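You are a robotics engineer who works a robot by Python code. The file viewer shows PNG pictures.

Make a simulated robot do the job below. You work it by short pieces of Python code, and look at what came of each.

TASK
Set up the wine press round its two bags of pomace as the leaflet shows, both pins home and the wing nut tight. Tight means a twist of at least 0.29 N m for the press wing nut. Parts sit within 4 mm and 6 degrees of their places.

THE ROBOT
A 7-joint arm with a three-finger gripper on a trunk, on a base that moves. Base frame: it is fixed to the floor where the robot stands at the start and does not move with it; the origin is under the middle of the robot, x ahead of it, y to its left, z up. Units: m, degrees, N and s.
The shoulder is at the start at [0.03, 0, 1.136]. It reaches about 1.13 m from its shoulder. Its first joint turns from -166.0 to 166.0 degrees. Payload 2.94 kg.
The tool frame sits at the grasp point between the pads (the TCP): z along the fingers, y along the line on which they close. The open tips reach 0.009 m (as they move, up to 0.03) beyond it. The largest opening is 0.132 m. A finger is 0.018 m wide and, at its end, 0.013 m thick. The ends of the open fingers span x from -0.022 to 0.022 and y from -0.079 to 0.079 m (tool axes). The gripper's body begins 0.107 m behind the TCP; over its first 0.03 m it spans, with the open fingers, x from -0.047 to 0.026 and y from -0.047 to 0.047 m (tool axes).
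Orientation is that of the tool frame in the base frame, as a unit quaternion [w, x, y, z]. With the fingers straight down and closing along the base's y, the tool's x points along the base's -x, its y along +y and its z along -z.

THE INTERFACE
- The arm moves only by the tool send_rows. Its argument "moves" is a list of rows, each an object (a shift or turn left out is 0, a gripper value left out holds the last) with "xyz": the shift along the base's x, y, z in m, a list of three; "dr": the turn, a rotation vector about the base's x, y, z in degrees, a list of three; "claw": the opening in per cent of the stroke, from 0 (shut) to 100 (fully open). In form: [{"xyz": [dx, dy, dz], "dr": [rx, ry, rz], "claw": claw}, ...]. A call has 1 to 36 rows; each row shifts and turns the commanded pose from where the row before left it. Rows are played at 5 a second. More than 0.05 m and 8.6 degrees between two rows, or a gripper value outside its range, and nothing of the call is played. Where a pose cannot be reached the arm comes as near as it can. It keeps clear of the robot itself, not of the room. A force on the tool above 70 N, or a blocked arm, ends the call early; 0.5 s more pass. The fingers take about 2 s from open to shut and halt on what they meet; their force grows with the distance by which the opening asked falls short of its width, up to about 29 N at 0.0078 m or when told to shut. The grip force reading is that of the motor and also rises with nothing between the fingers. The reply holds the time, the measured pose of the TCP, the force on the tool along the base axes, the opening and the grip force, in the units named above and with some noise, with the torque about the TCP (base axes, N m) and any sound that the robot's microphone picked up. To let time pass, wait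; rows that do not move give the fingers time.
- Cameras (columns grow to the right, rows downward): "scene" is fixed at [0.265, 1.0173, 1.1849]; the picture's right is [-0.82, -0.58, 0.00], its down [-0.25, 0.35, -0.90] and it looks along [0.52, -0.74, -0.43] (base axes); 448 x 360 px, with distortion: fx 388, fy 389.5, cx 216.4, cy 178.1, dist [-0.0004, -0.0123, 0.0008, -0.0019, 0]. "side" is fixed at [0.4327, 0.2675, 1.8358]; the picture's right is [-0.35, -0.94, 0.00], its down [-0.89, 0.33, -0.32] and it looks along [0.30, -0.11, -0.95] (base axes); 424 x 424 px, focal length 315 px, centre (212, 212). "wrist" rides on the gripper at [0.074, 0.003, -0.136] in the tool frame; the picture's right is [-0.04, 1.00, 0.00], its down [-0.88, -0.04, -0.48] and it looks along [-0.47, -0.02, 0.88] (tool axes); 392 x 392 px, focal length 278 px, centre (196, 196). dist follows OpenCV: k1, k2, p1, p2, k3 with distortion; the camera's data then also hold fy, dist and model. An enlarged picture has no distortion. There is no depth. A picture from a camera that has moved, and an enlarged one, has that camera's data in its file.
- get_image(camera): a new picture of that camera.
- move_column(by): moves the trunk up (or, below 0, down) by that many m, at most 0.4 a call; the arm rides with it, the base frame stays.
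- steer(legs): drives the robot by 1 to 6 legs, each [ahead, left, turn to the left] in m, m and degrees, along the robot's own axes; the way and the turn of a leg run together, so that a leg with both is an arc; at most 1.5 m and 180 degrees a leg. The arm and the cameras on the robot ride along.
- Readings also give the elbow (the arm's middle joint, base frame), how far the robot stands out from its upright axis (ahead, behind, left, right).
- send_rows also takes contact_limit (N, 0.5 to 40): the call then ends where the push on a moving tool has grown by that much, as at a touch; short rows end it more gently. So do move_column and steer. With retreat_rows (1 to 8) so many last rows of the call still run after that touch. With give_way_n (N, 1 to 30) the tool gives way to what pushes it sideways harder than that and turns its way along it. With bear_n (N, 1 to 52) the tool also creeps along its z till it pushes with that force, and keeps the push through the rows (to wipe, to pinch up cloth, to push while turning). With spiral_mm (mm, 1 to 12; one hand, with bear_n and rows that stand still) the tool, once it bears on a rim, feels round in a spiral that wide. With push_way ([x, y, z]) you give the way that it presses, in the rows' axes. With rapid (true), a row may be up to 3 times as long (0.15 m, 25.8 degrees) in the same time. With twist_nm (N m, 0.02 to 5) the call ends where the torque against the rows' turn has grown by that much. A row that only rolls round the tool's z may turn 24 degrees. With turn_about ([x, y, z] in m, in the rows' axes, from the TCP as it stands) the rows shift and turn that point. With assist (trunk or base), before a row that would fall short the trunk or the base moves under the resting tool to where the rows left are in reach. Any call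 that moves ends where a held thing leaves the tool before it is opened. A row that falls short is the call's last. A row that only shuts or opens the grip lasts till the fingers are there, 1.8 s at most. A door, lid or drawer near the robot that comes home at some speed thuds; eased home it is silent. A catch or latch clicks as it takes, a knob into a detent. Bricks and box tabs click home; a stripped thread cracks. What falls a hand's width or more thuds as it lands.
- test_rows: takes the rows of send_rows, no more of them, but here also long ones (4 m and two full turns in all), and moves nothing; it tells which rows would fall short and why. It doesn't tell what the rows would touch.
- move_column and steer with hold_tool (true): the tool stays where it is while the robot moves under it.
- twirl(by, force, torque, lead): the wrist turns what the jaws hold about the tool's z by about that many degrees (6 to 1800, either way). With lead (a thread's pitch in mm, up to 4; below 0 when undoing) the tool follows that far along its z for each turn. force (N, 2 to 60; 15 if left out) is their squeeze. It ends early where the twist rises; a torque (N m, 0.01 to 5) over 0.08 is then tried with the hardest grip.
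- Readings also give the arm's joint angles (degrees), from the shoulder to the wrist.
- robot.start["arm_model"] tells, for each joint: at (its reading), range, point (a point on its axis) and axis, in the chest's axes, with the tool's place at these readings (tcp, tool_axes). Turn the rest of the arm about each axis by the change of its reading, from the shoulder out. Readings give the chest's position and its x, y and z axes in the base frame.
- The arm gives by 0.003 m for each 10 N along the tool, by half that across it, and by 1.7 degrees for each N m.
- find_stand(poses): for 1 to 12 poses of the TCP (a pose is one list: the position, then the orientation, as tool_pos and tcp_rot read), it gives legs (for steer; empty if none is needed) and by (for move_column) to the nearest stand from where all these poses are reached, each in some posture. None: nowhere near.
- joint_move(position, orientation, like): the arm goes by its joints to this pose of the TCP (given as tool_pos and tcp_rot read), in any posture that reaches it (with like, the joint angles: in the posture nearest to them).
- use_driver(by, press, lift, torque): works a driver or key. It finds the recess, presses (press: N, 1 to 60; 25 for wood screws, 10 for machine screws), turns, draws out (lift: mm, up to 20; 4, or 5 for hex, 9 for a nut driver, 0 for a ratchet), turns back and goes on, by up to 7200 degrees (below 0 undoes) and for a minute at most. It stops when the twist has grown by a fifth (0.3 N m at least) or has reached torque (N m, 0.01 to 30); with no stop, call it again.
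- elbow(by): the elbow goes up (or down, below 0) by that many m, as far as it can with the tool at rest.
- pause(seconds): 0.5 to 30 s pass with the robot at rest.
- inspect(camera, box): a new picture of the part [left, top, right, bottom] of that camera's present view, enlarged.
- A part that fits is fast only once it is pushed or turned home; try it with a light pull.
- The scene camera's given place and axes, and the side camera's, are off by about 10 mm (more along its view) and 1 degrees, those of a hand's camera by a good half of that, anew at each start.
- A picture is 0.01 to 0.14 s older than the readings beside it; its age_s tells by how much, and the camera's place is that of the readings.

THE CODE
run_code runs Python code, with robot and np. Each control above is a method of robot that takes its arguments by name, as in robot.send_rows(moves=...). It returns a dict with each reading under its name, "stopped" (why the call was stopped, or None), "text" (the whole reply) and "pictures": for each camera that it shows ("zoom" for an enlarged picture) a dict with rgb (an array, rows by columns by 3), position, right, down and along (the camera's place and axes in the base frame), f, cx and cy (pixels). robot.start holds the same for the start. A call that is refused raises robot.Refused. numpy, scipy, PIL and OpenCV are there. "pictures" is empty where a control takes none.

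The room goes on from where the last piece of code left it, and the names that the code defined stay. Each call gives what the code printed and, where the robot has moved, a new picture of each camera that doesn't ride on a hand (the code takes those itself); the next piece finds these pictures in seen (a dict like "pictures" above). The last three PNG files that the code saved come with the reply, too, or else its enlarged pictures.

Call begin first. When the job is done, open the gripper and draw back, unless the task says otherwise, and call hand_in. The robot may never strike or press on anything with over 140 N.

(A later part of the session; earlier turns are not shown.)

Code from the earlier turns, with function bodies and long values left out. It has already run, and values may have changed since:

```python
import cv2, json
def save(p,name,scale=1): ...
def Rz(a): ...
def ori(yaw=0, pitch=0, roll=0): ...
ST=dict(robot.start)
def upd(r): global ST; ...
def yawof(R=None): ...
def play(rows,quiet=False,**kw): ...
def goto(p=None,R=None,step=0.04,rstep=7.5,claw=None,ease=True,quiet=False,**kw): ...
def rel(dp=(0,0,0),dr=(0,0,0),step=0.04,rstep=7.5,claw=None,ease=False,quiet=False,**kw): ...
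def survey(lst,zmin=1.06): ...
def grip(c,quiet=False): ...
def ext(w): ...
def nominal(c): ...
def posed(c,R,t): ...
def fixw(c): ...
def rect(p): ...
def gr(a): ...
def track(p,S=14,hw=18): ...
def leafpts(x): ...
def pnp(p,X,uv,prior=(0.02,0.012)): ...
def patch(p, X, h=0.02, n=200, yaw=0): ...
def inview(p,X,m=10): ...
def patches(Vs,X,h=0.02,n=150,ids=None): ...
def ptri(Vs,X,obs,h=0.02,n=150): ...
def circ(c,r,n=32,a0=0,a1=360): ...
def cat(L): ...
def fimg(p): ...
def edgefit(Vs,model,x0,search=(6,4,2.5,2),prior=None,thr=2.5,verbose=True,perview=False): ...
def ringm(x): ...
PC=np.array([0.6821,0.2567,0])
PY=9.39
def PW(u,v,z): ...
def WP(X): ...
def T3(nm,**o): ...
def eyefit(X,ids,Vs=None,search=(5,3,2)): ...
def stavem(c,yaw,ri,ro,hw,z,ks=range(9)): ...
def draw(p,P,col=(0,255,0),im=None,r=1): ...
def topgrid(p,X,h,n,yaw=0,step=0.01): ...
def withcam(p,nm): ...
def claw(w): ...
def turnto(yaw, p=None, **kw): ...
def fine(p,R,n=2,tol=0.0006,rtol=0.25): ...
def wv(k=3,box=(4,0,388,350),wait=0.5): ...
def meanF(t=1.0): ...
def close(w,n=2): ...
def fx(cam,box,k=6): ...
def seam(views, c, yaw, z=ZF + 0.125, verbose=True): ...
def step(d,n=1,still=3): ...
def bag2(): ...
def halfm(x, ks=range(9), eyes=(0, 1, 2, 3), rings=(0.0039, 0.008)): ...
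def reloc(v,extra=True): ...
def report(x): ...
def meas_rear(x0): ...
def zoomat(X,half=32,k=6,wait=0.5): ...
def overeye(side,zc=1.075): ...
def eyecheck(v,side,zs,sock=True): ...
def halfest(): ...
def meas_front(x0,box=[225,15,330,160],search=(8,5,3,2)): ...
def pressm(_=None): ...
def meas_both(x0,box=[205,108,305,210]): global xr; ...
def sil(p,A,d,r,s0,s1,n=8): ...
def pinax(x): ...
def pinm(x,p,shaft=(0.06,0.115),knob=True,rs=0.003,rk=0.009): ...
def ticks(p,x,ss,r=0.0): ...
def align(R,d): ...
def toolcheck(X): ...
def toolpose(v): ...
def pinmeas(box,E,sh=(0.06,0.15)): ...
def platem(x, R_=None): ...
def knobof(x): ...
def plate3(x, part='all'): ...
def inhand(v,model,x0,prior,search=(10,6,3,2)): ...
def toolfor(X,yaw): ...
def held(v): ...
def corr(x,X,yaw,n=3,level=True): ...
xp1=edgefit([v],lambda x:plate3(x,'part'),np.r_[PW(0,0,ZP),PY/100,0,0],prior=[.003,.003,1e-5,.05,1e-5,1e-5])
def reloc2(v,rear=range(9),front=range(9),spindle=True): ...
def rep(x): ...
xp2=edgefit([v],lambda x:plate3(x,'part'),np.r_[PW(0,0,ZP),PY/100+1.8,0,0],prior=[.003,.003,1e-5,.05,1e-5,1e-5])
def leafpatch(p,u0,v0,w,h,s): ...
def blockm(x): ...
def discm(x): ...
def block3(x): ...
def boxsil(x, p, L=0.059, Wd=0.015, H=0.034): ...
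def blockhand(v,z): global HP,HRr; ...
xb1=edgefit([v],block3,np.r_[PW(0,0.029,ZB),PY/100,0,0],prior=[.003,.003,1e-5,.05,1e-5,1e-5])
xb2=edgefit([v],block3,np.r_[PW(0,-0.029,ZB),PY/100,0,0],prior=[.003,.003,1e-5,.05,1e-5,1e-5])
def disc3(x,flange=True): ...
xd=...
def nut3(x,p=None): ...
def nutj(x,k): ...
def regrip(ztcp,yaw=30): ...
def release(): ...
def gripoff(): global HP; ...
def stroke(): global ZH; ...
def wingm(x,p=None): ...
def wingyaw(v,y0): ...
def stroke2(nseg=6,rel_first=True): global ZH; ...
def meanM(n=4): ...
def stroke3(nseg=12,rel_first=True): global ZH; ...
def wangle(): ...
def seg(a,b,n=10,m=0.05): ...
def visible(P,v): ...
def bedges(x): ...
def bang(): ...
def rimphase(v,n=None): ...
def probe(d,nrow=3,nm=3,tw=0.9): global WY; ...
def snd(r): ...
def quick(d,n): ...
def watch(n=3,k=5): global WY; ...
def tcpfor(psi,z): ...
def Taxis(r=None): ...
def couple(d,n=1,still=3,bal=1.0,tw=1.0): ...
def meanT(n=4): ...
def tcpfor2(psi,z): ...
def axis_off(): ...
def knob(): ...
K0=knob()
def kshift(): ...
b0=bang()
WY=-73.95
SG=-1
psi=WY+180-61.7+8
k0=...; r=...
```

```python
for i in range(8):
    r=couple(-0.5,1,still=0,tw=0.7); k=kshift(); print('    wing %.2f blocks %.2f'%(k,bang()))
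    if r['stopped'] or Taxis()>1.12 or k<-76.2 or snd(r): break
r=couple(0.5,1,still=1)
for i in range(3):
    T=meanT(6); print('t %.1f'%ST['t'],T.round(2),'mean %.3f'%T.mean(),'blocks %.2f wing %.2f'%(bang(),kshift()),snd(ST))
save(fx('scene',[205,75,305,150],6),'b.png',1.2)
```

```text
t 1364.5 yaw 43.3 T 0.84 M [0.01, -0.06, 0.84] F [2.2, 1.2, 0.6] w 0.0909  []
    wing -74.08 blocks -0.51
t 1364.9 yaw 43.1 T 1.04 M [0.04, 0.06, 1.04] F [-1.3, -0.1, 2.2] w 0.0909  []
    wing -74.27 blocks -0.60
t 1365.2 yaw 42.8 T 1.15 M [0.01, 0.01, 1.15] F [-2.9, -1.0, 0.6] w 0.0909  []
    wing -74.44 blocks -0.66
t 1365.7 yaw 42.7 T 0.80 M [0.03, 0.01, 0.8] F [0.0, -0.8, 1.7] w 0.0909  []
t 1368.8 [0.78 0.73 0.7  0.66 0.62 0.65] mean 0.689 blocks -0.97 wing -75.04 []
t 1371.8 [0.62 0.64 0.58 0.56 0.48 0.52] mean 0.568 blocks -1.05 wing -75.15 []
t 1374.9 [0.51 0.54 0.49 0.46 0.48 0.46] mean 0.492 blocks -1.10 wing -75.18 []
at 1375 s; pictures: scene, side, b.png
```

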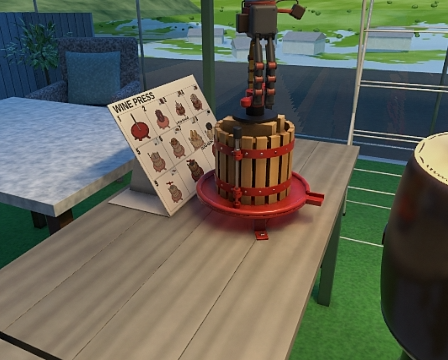

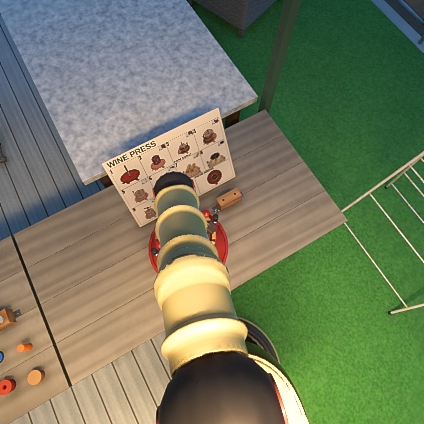

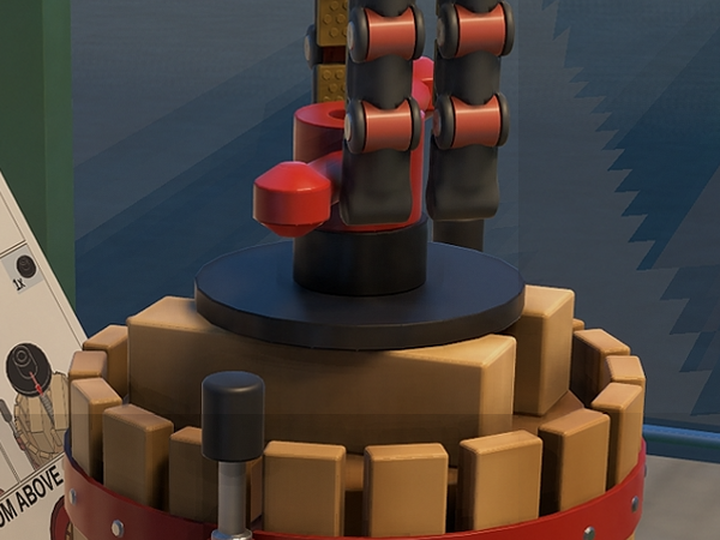

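```python
for i in range(5):
    r=couple(-0.4,1,still=0,tw=0.7)
    if r['stopped'] or Taxis()>1.0 or snd(r): break
for i in range(2):
    T=meanT(6); print('t %.1f'%ST['t'],T.round(2),'mean %.3f'%T.mean(),'blocks %.2f wing %.2f'%(bang(),kshift()),snd(ST))
couple(1.5,2,still=1,bal=0); couple(6,3,still=1,bal=0)
rel([0,0,0.075],step=0.012,ease=True,quiet=True)
play([{'claw':100},{}],quiet=True)
turnto(99.4,[PC[0],PC[1],1.085],quiet=True)
va=wv(); WY=wingyaw(va,-76)[0]; print('wing',WY)
turnto(-80.6,[PC[0],PC[1],1.085],quiet=True)
vb=wv(); print('wing',wingyaw(vb,-76)[0])
def visible(P,v):
    c=np.array(v['position']); ok=np.ones(len(P),bool)
    for z,rad in [(0.948,0.054),(0.938,0.054),(0.998,0.022),(0.97,0.022)]:
        t=(z-P[:,2])/(c[2]-P[:,2]); Q=P+(c-P)*t[:,None]
        ok&=np.hypot(Q[:,0]-xd[0],Q[:,1]-xd[1])>rad
    t=(0.988-P[:,2])/(c[2]-P[:,2]); Q=(P+(c-P)*t[:,None]-np.array([PC[0],PC[1],0]))@Rz(WY)
    ok&=~((np.abs(Q[:,1])<np.where(np.abs(Q[:,0])>0.064,0.013,0.0075))&(np.abs(Q[:,0])<0.092))
    return ok
views=[reloc2(va,spindle=False),reloc2(vb,spindle=False)]
res={}
for nm,x0,mod in [('b1',xb1,block3),('b2',xb2,block3),('p1',xp1,lambda x:plate3(x,'e')),('p2',xp2,lambda x:plate3(x,'e'))]:
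    x0=x0.copy()
    if nm[0]=='b': x0[3]-=0.015; x0[2]=0.938
    P0=mod(x0)[0]; ms=[visible(P0,w) for w in views]
    if nm[0]=='p':
        for k,w in enumerate(views):
            c=np.array(w['position']); t=(0.937-P0[:,2])/(c[2]-P0[:,2]); Q=(P0+(c-P0)*t[:,None]-np.array([PC[0],PC[1],0]))@Rz(PY)
            ms[k]&=~((np.abs(Q[:,0])<0.062)&(np.abs(Q[:,1])<0.047))
            t=(0.919-P0[:,2])/(c[2]-P0[:,2]); Q=(P0+(c-P0)*t[:,None]-np.array([PC[0],PC[1],0]))
            ms[k]&=np.hypot(Q[:,0],Q[:,1])<0.078
    def m(x,k):
        P,T_=mod(x); return P[ms[k]],T_[ms[k]]
    x=edgefit(views,m,x0,search=(8,5,3,2),prior=[0.003,0.003,0.0005,0.04,0.002,0.002],perview=True); print(nm,end=' '); rep(x); res[nm]=(x,[m(x,k)[0] for k in range(2)])
for k,w in enumerate(views):
    im=w['rgb']
    for nm in res: im=draw(w,res[nm][1][k],(0,255,0) if nm[0]=='b' else (255,255,0),im,r=1.2)
    save(im[0:700,250:900],'ab'[k]+'.png',1.5)
```

```text
t 1375.3 yaw 42.1 T 0.68 M [0.02, 0.01, 0.69] F [-1.0, 0.4, 0.6] w 0.0909  []
t 1375.8 yaw 41.7 T 0.88 M [-0.03, 0.01, 0.88] F [-1.9, -0.8, 1.5] w 0.0909  []
t 1376.1 yaw 41.7 T 0.76 M [0.06, 0.02, 0.76] F [-0.7, -0.2, 0.8] w 0.0909  []
t 1376.5 yaw 41.5 T 1.12 M [0.01, -0.03, 1.11] F [1.6, -1.1, 0.8] w 0.0909  []
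t 1379.5 [0.9  0.81 0.77 0.8  0.72 0.69] mean 0.780 blocks -1.55 wing -75.92 []
t 1382.6 [0.67 0.63 0.61 0.55 0.52 0.6 ] mean 0.595 blocks -1.76 wing -76.11 []
t 1383.2 yaw 41.7 T 0.07 M [-0.01, -0.04, 0.07] F [0.3, 0.0, -0.2] w 0.0902  []
t 1384.2 yaw 47.3 T 0.01 M [0.0, 0.0, 0.01] F [0.0, -0.6, 0.5] w 0.0902  []
wing -76.2106325296995
wing -76.21127971584262
reloc2 [-0.    0.01  0.01] [-0.1  -0.19 -0.31]
reloc2 [-0.    0.    0.02] [-0.05 -0.66 -0.02]
fit [ 0.6788  0.2849  0.9381  0.0774 -0.     -0.    ] n 44 med px 0.08
b1 obj [0.0014 0.0284 0.9381] yaw -1.65 tilt [-0. -0.]
fit [ 0.6852  0.2288  0.9382  0.0778 -0.     -0.    ] n 42 med px 0.23
b2 obj [-0.0015 -0.0281  0.9382] yaw -1.61 tilt [-0. -0.]
fit [ 0.6805  0.2563  0.9039  0.0894  0.0008 -0.0001] n 48 med px 0.28
p1 obj [-0.0017 -0.0001  0.9039] yaw -0.45 tilt [ 0.05 -0.01]
fit [ 0.683   0.2569  0.9036  1.8694  0.0125 -0.0001] n 46 med px 0.30
p2 obj [0.0009 0.0001 0.9036] yaw 177.55 tilt [ 0.72 -0.01]
at 1397 s; pictures: scene, side, a.png, b.png
```

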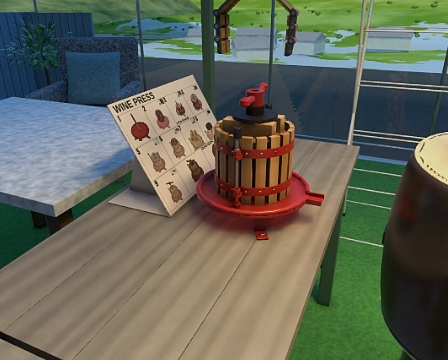

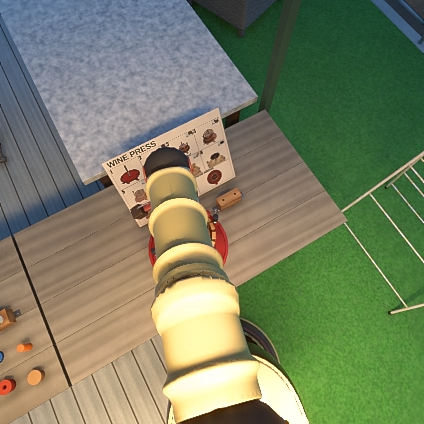

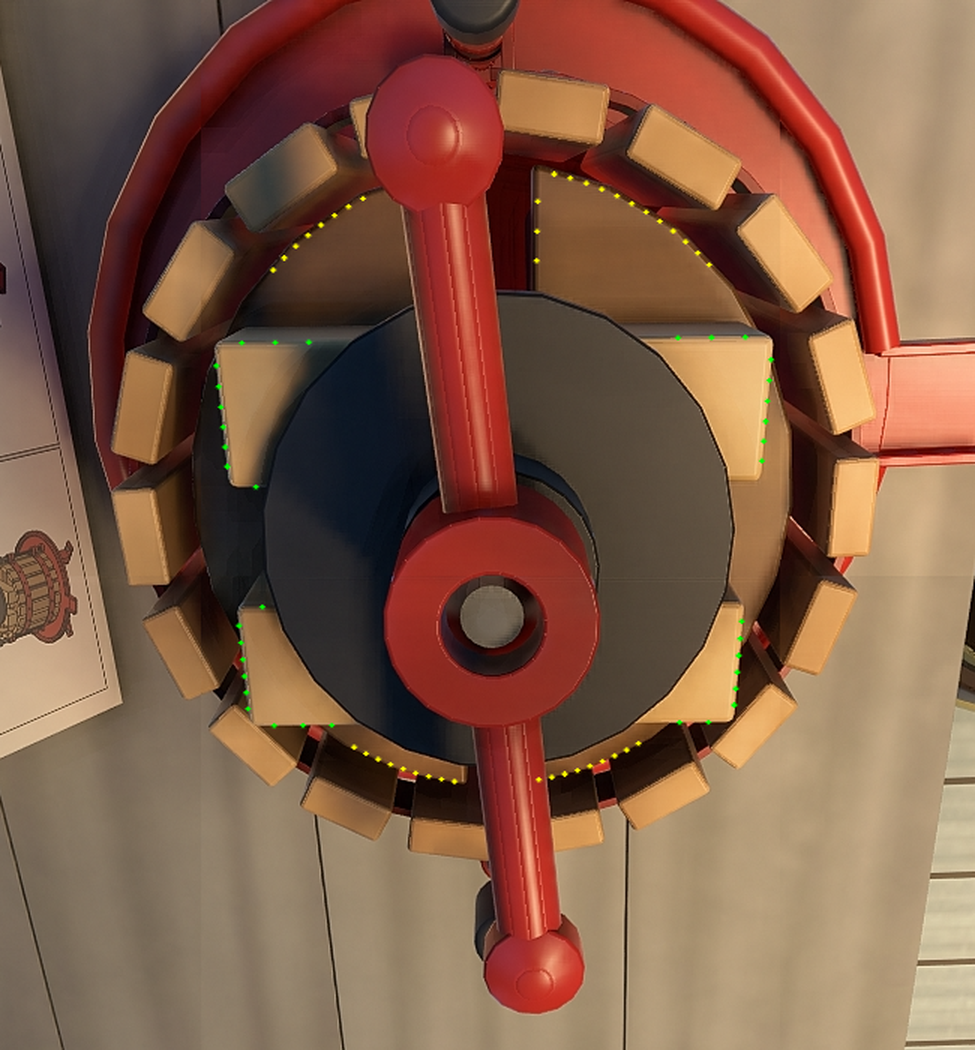

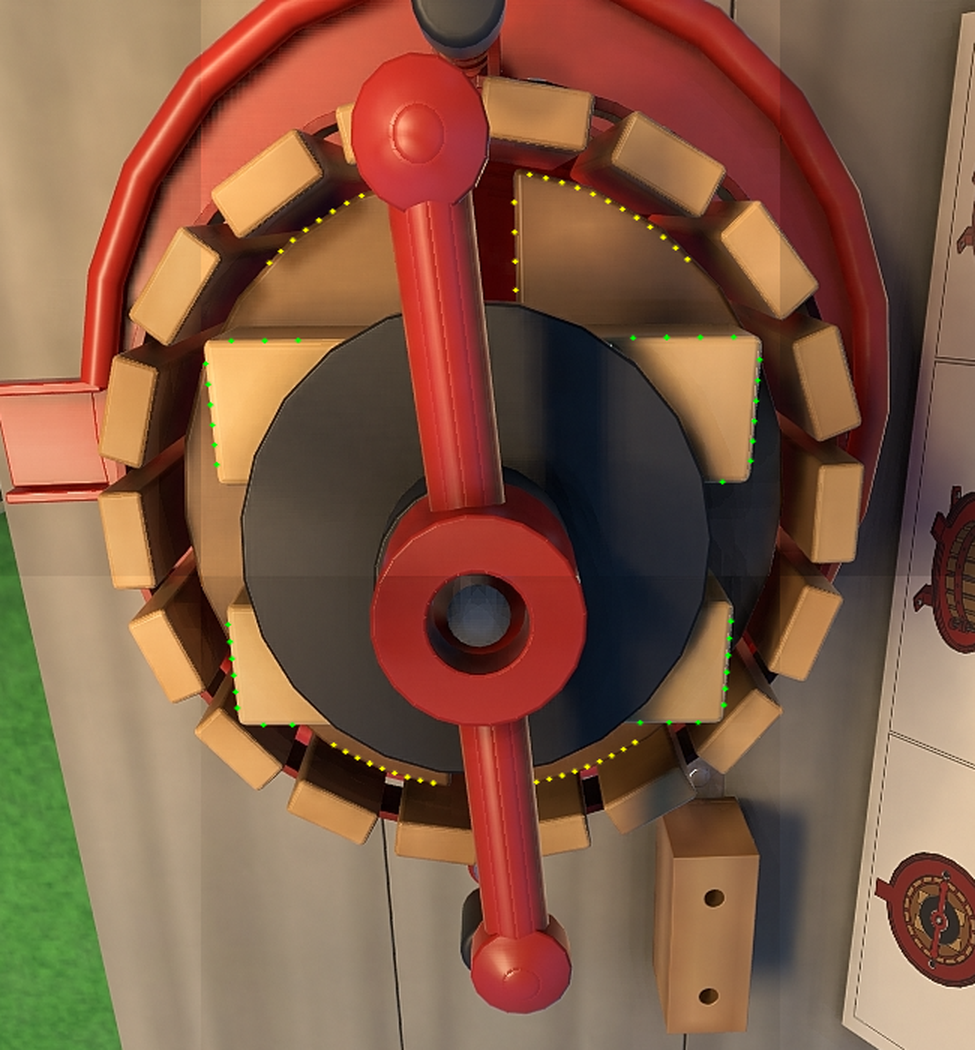

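```python
rel([0,0,0.06],ease=True,quiet=True)
turnto(PY,[0.60,0.25,1.16],quiet=True)
goto([0.50,0.235,1.14],ori(PY,10))
upd(robot.pause(seconds=3))
v=wv(); save(v,'a.png',0.9)
s=fx('scene',[190,75,330,245],6); save(s,'b.png',1.1)
print('blocks',bang(),'wing',kshift(),ST['text'])
d=fx('side',[140,190,240,290],6); save(d,'c.png',1.3)
```

```text
t 1403.4 pos [0.4988, 0.2365, 1.1393] yaw 9.2 z [ 0.172  0.024 -0.985] F [-0.3, 0.4, 0.2] M [0.03, 0.01, 0.02] w 0.1321 g 0.1 J [16, -32, 26, 124, 6, 54, -28]  
blocks -1.7959986900306935 wing -76.03826272934676 t: 1406.9
tool_pos: [0.4988, 0.2365, 1.1393]
tcp_rot: [0.086, -0.08, 0.993, 0.005]
ft_force: [0.5, 1.3, 0.3]
mean force: [0.18, -0.03, 0.04]
moment: [0.02, -0.01, 0.0]
width: 0.1321
gripper_force: 0.2
joint angles: [15.9, -32.2, 25.8, 124.3, 6.0, 53.8, -27.9]
elbow: [0.0964, 0.3084, 1.556]
trunk travel left (down, up): [-0.203, 0.337]
robot x, y, heading: [0.1658, 0.2771, 0.3]
stands out: [0.363, 0.294, 0.314, 0.269]
chest position: [0.1551, 0.3015, 1.1402]
chest axes: [[0.9999, 0.007, 0.0086], [-0.0069, 0.9998, -0.0178], [-0.0087, 0.0177, 0.9998]]
at 1407 s; pictures: scene, side, a.png, b.png, c.png
```

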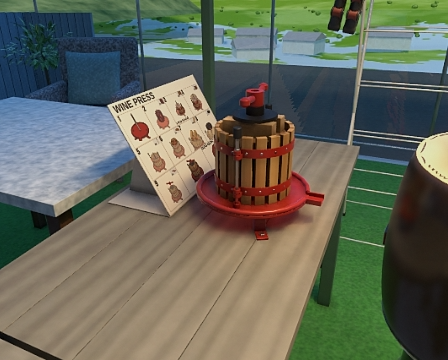

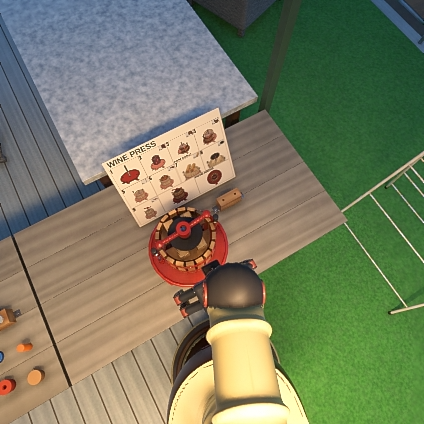

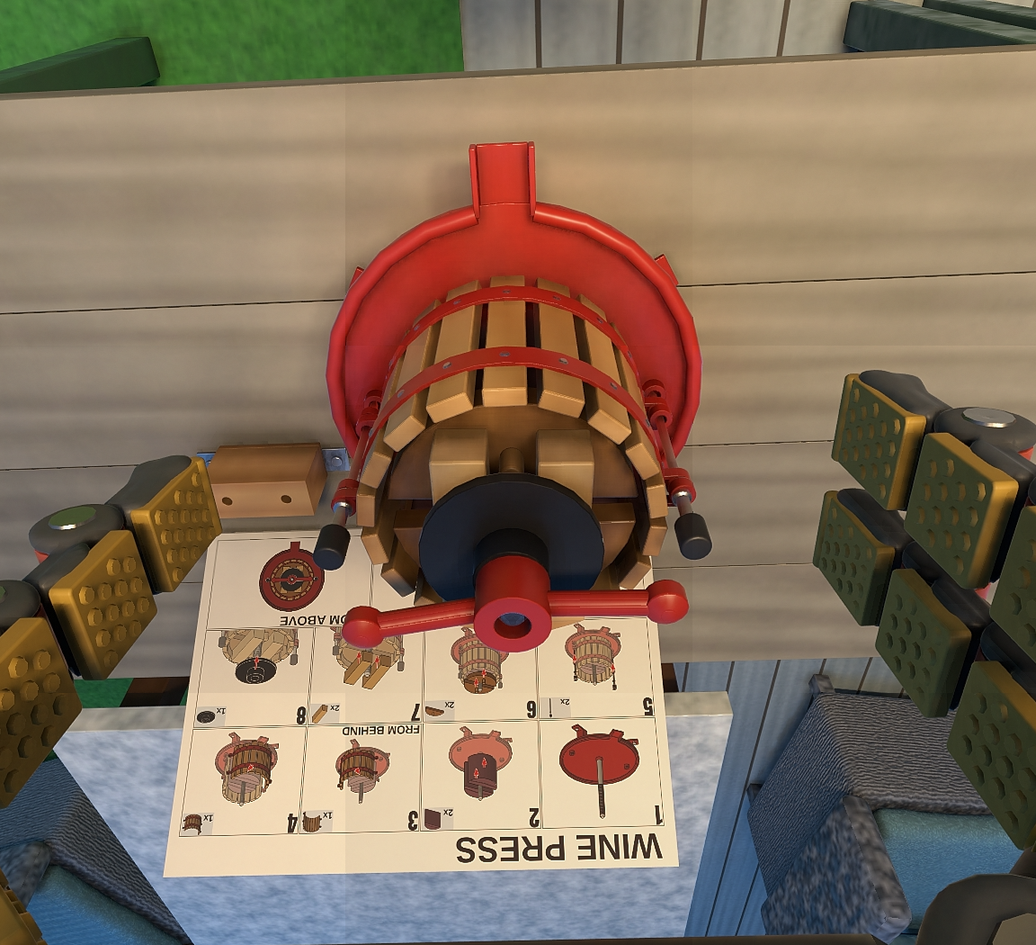

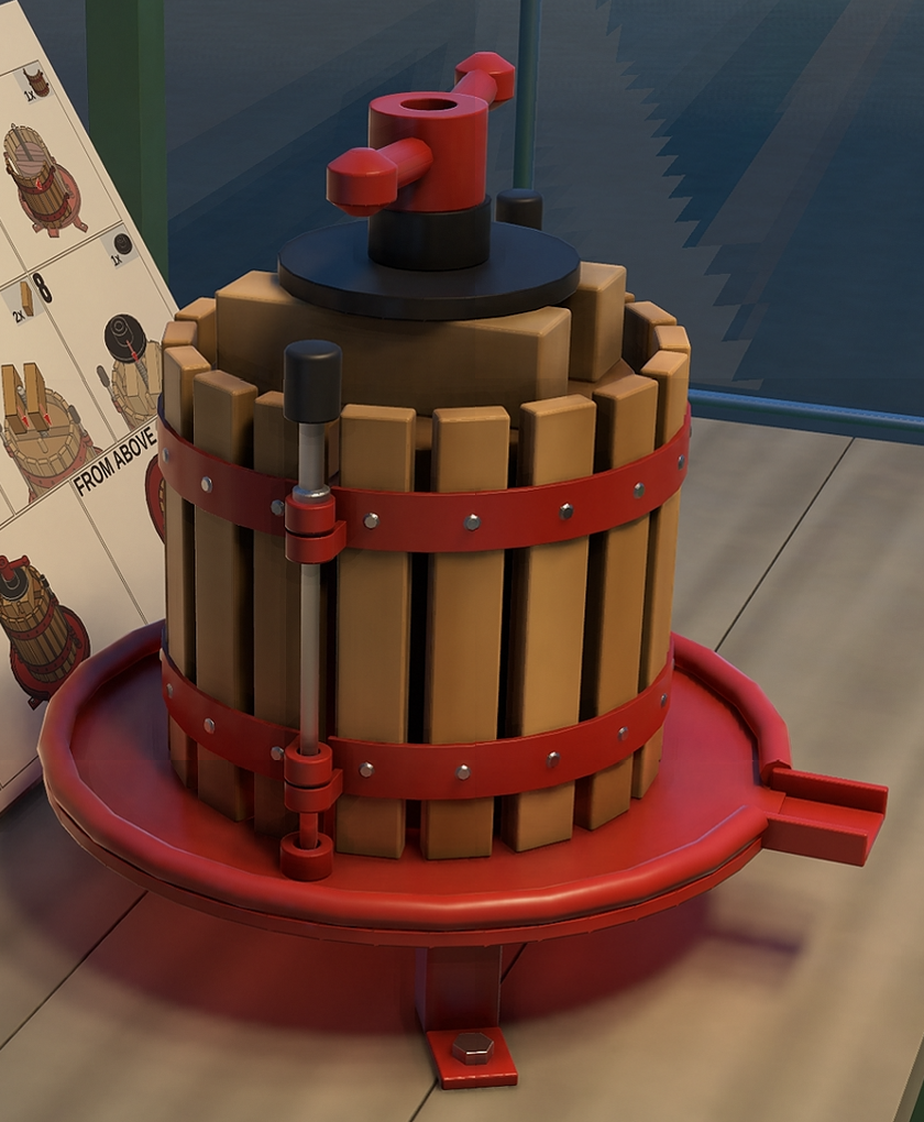

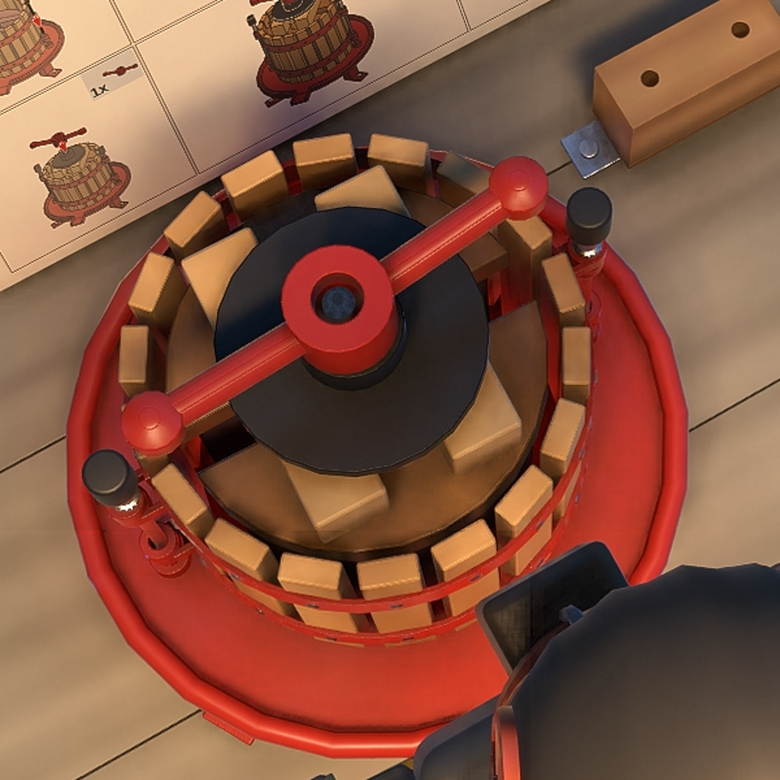

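Request:
hand_in()

```text
Handed in.
```

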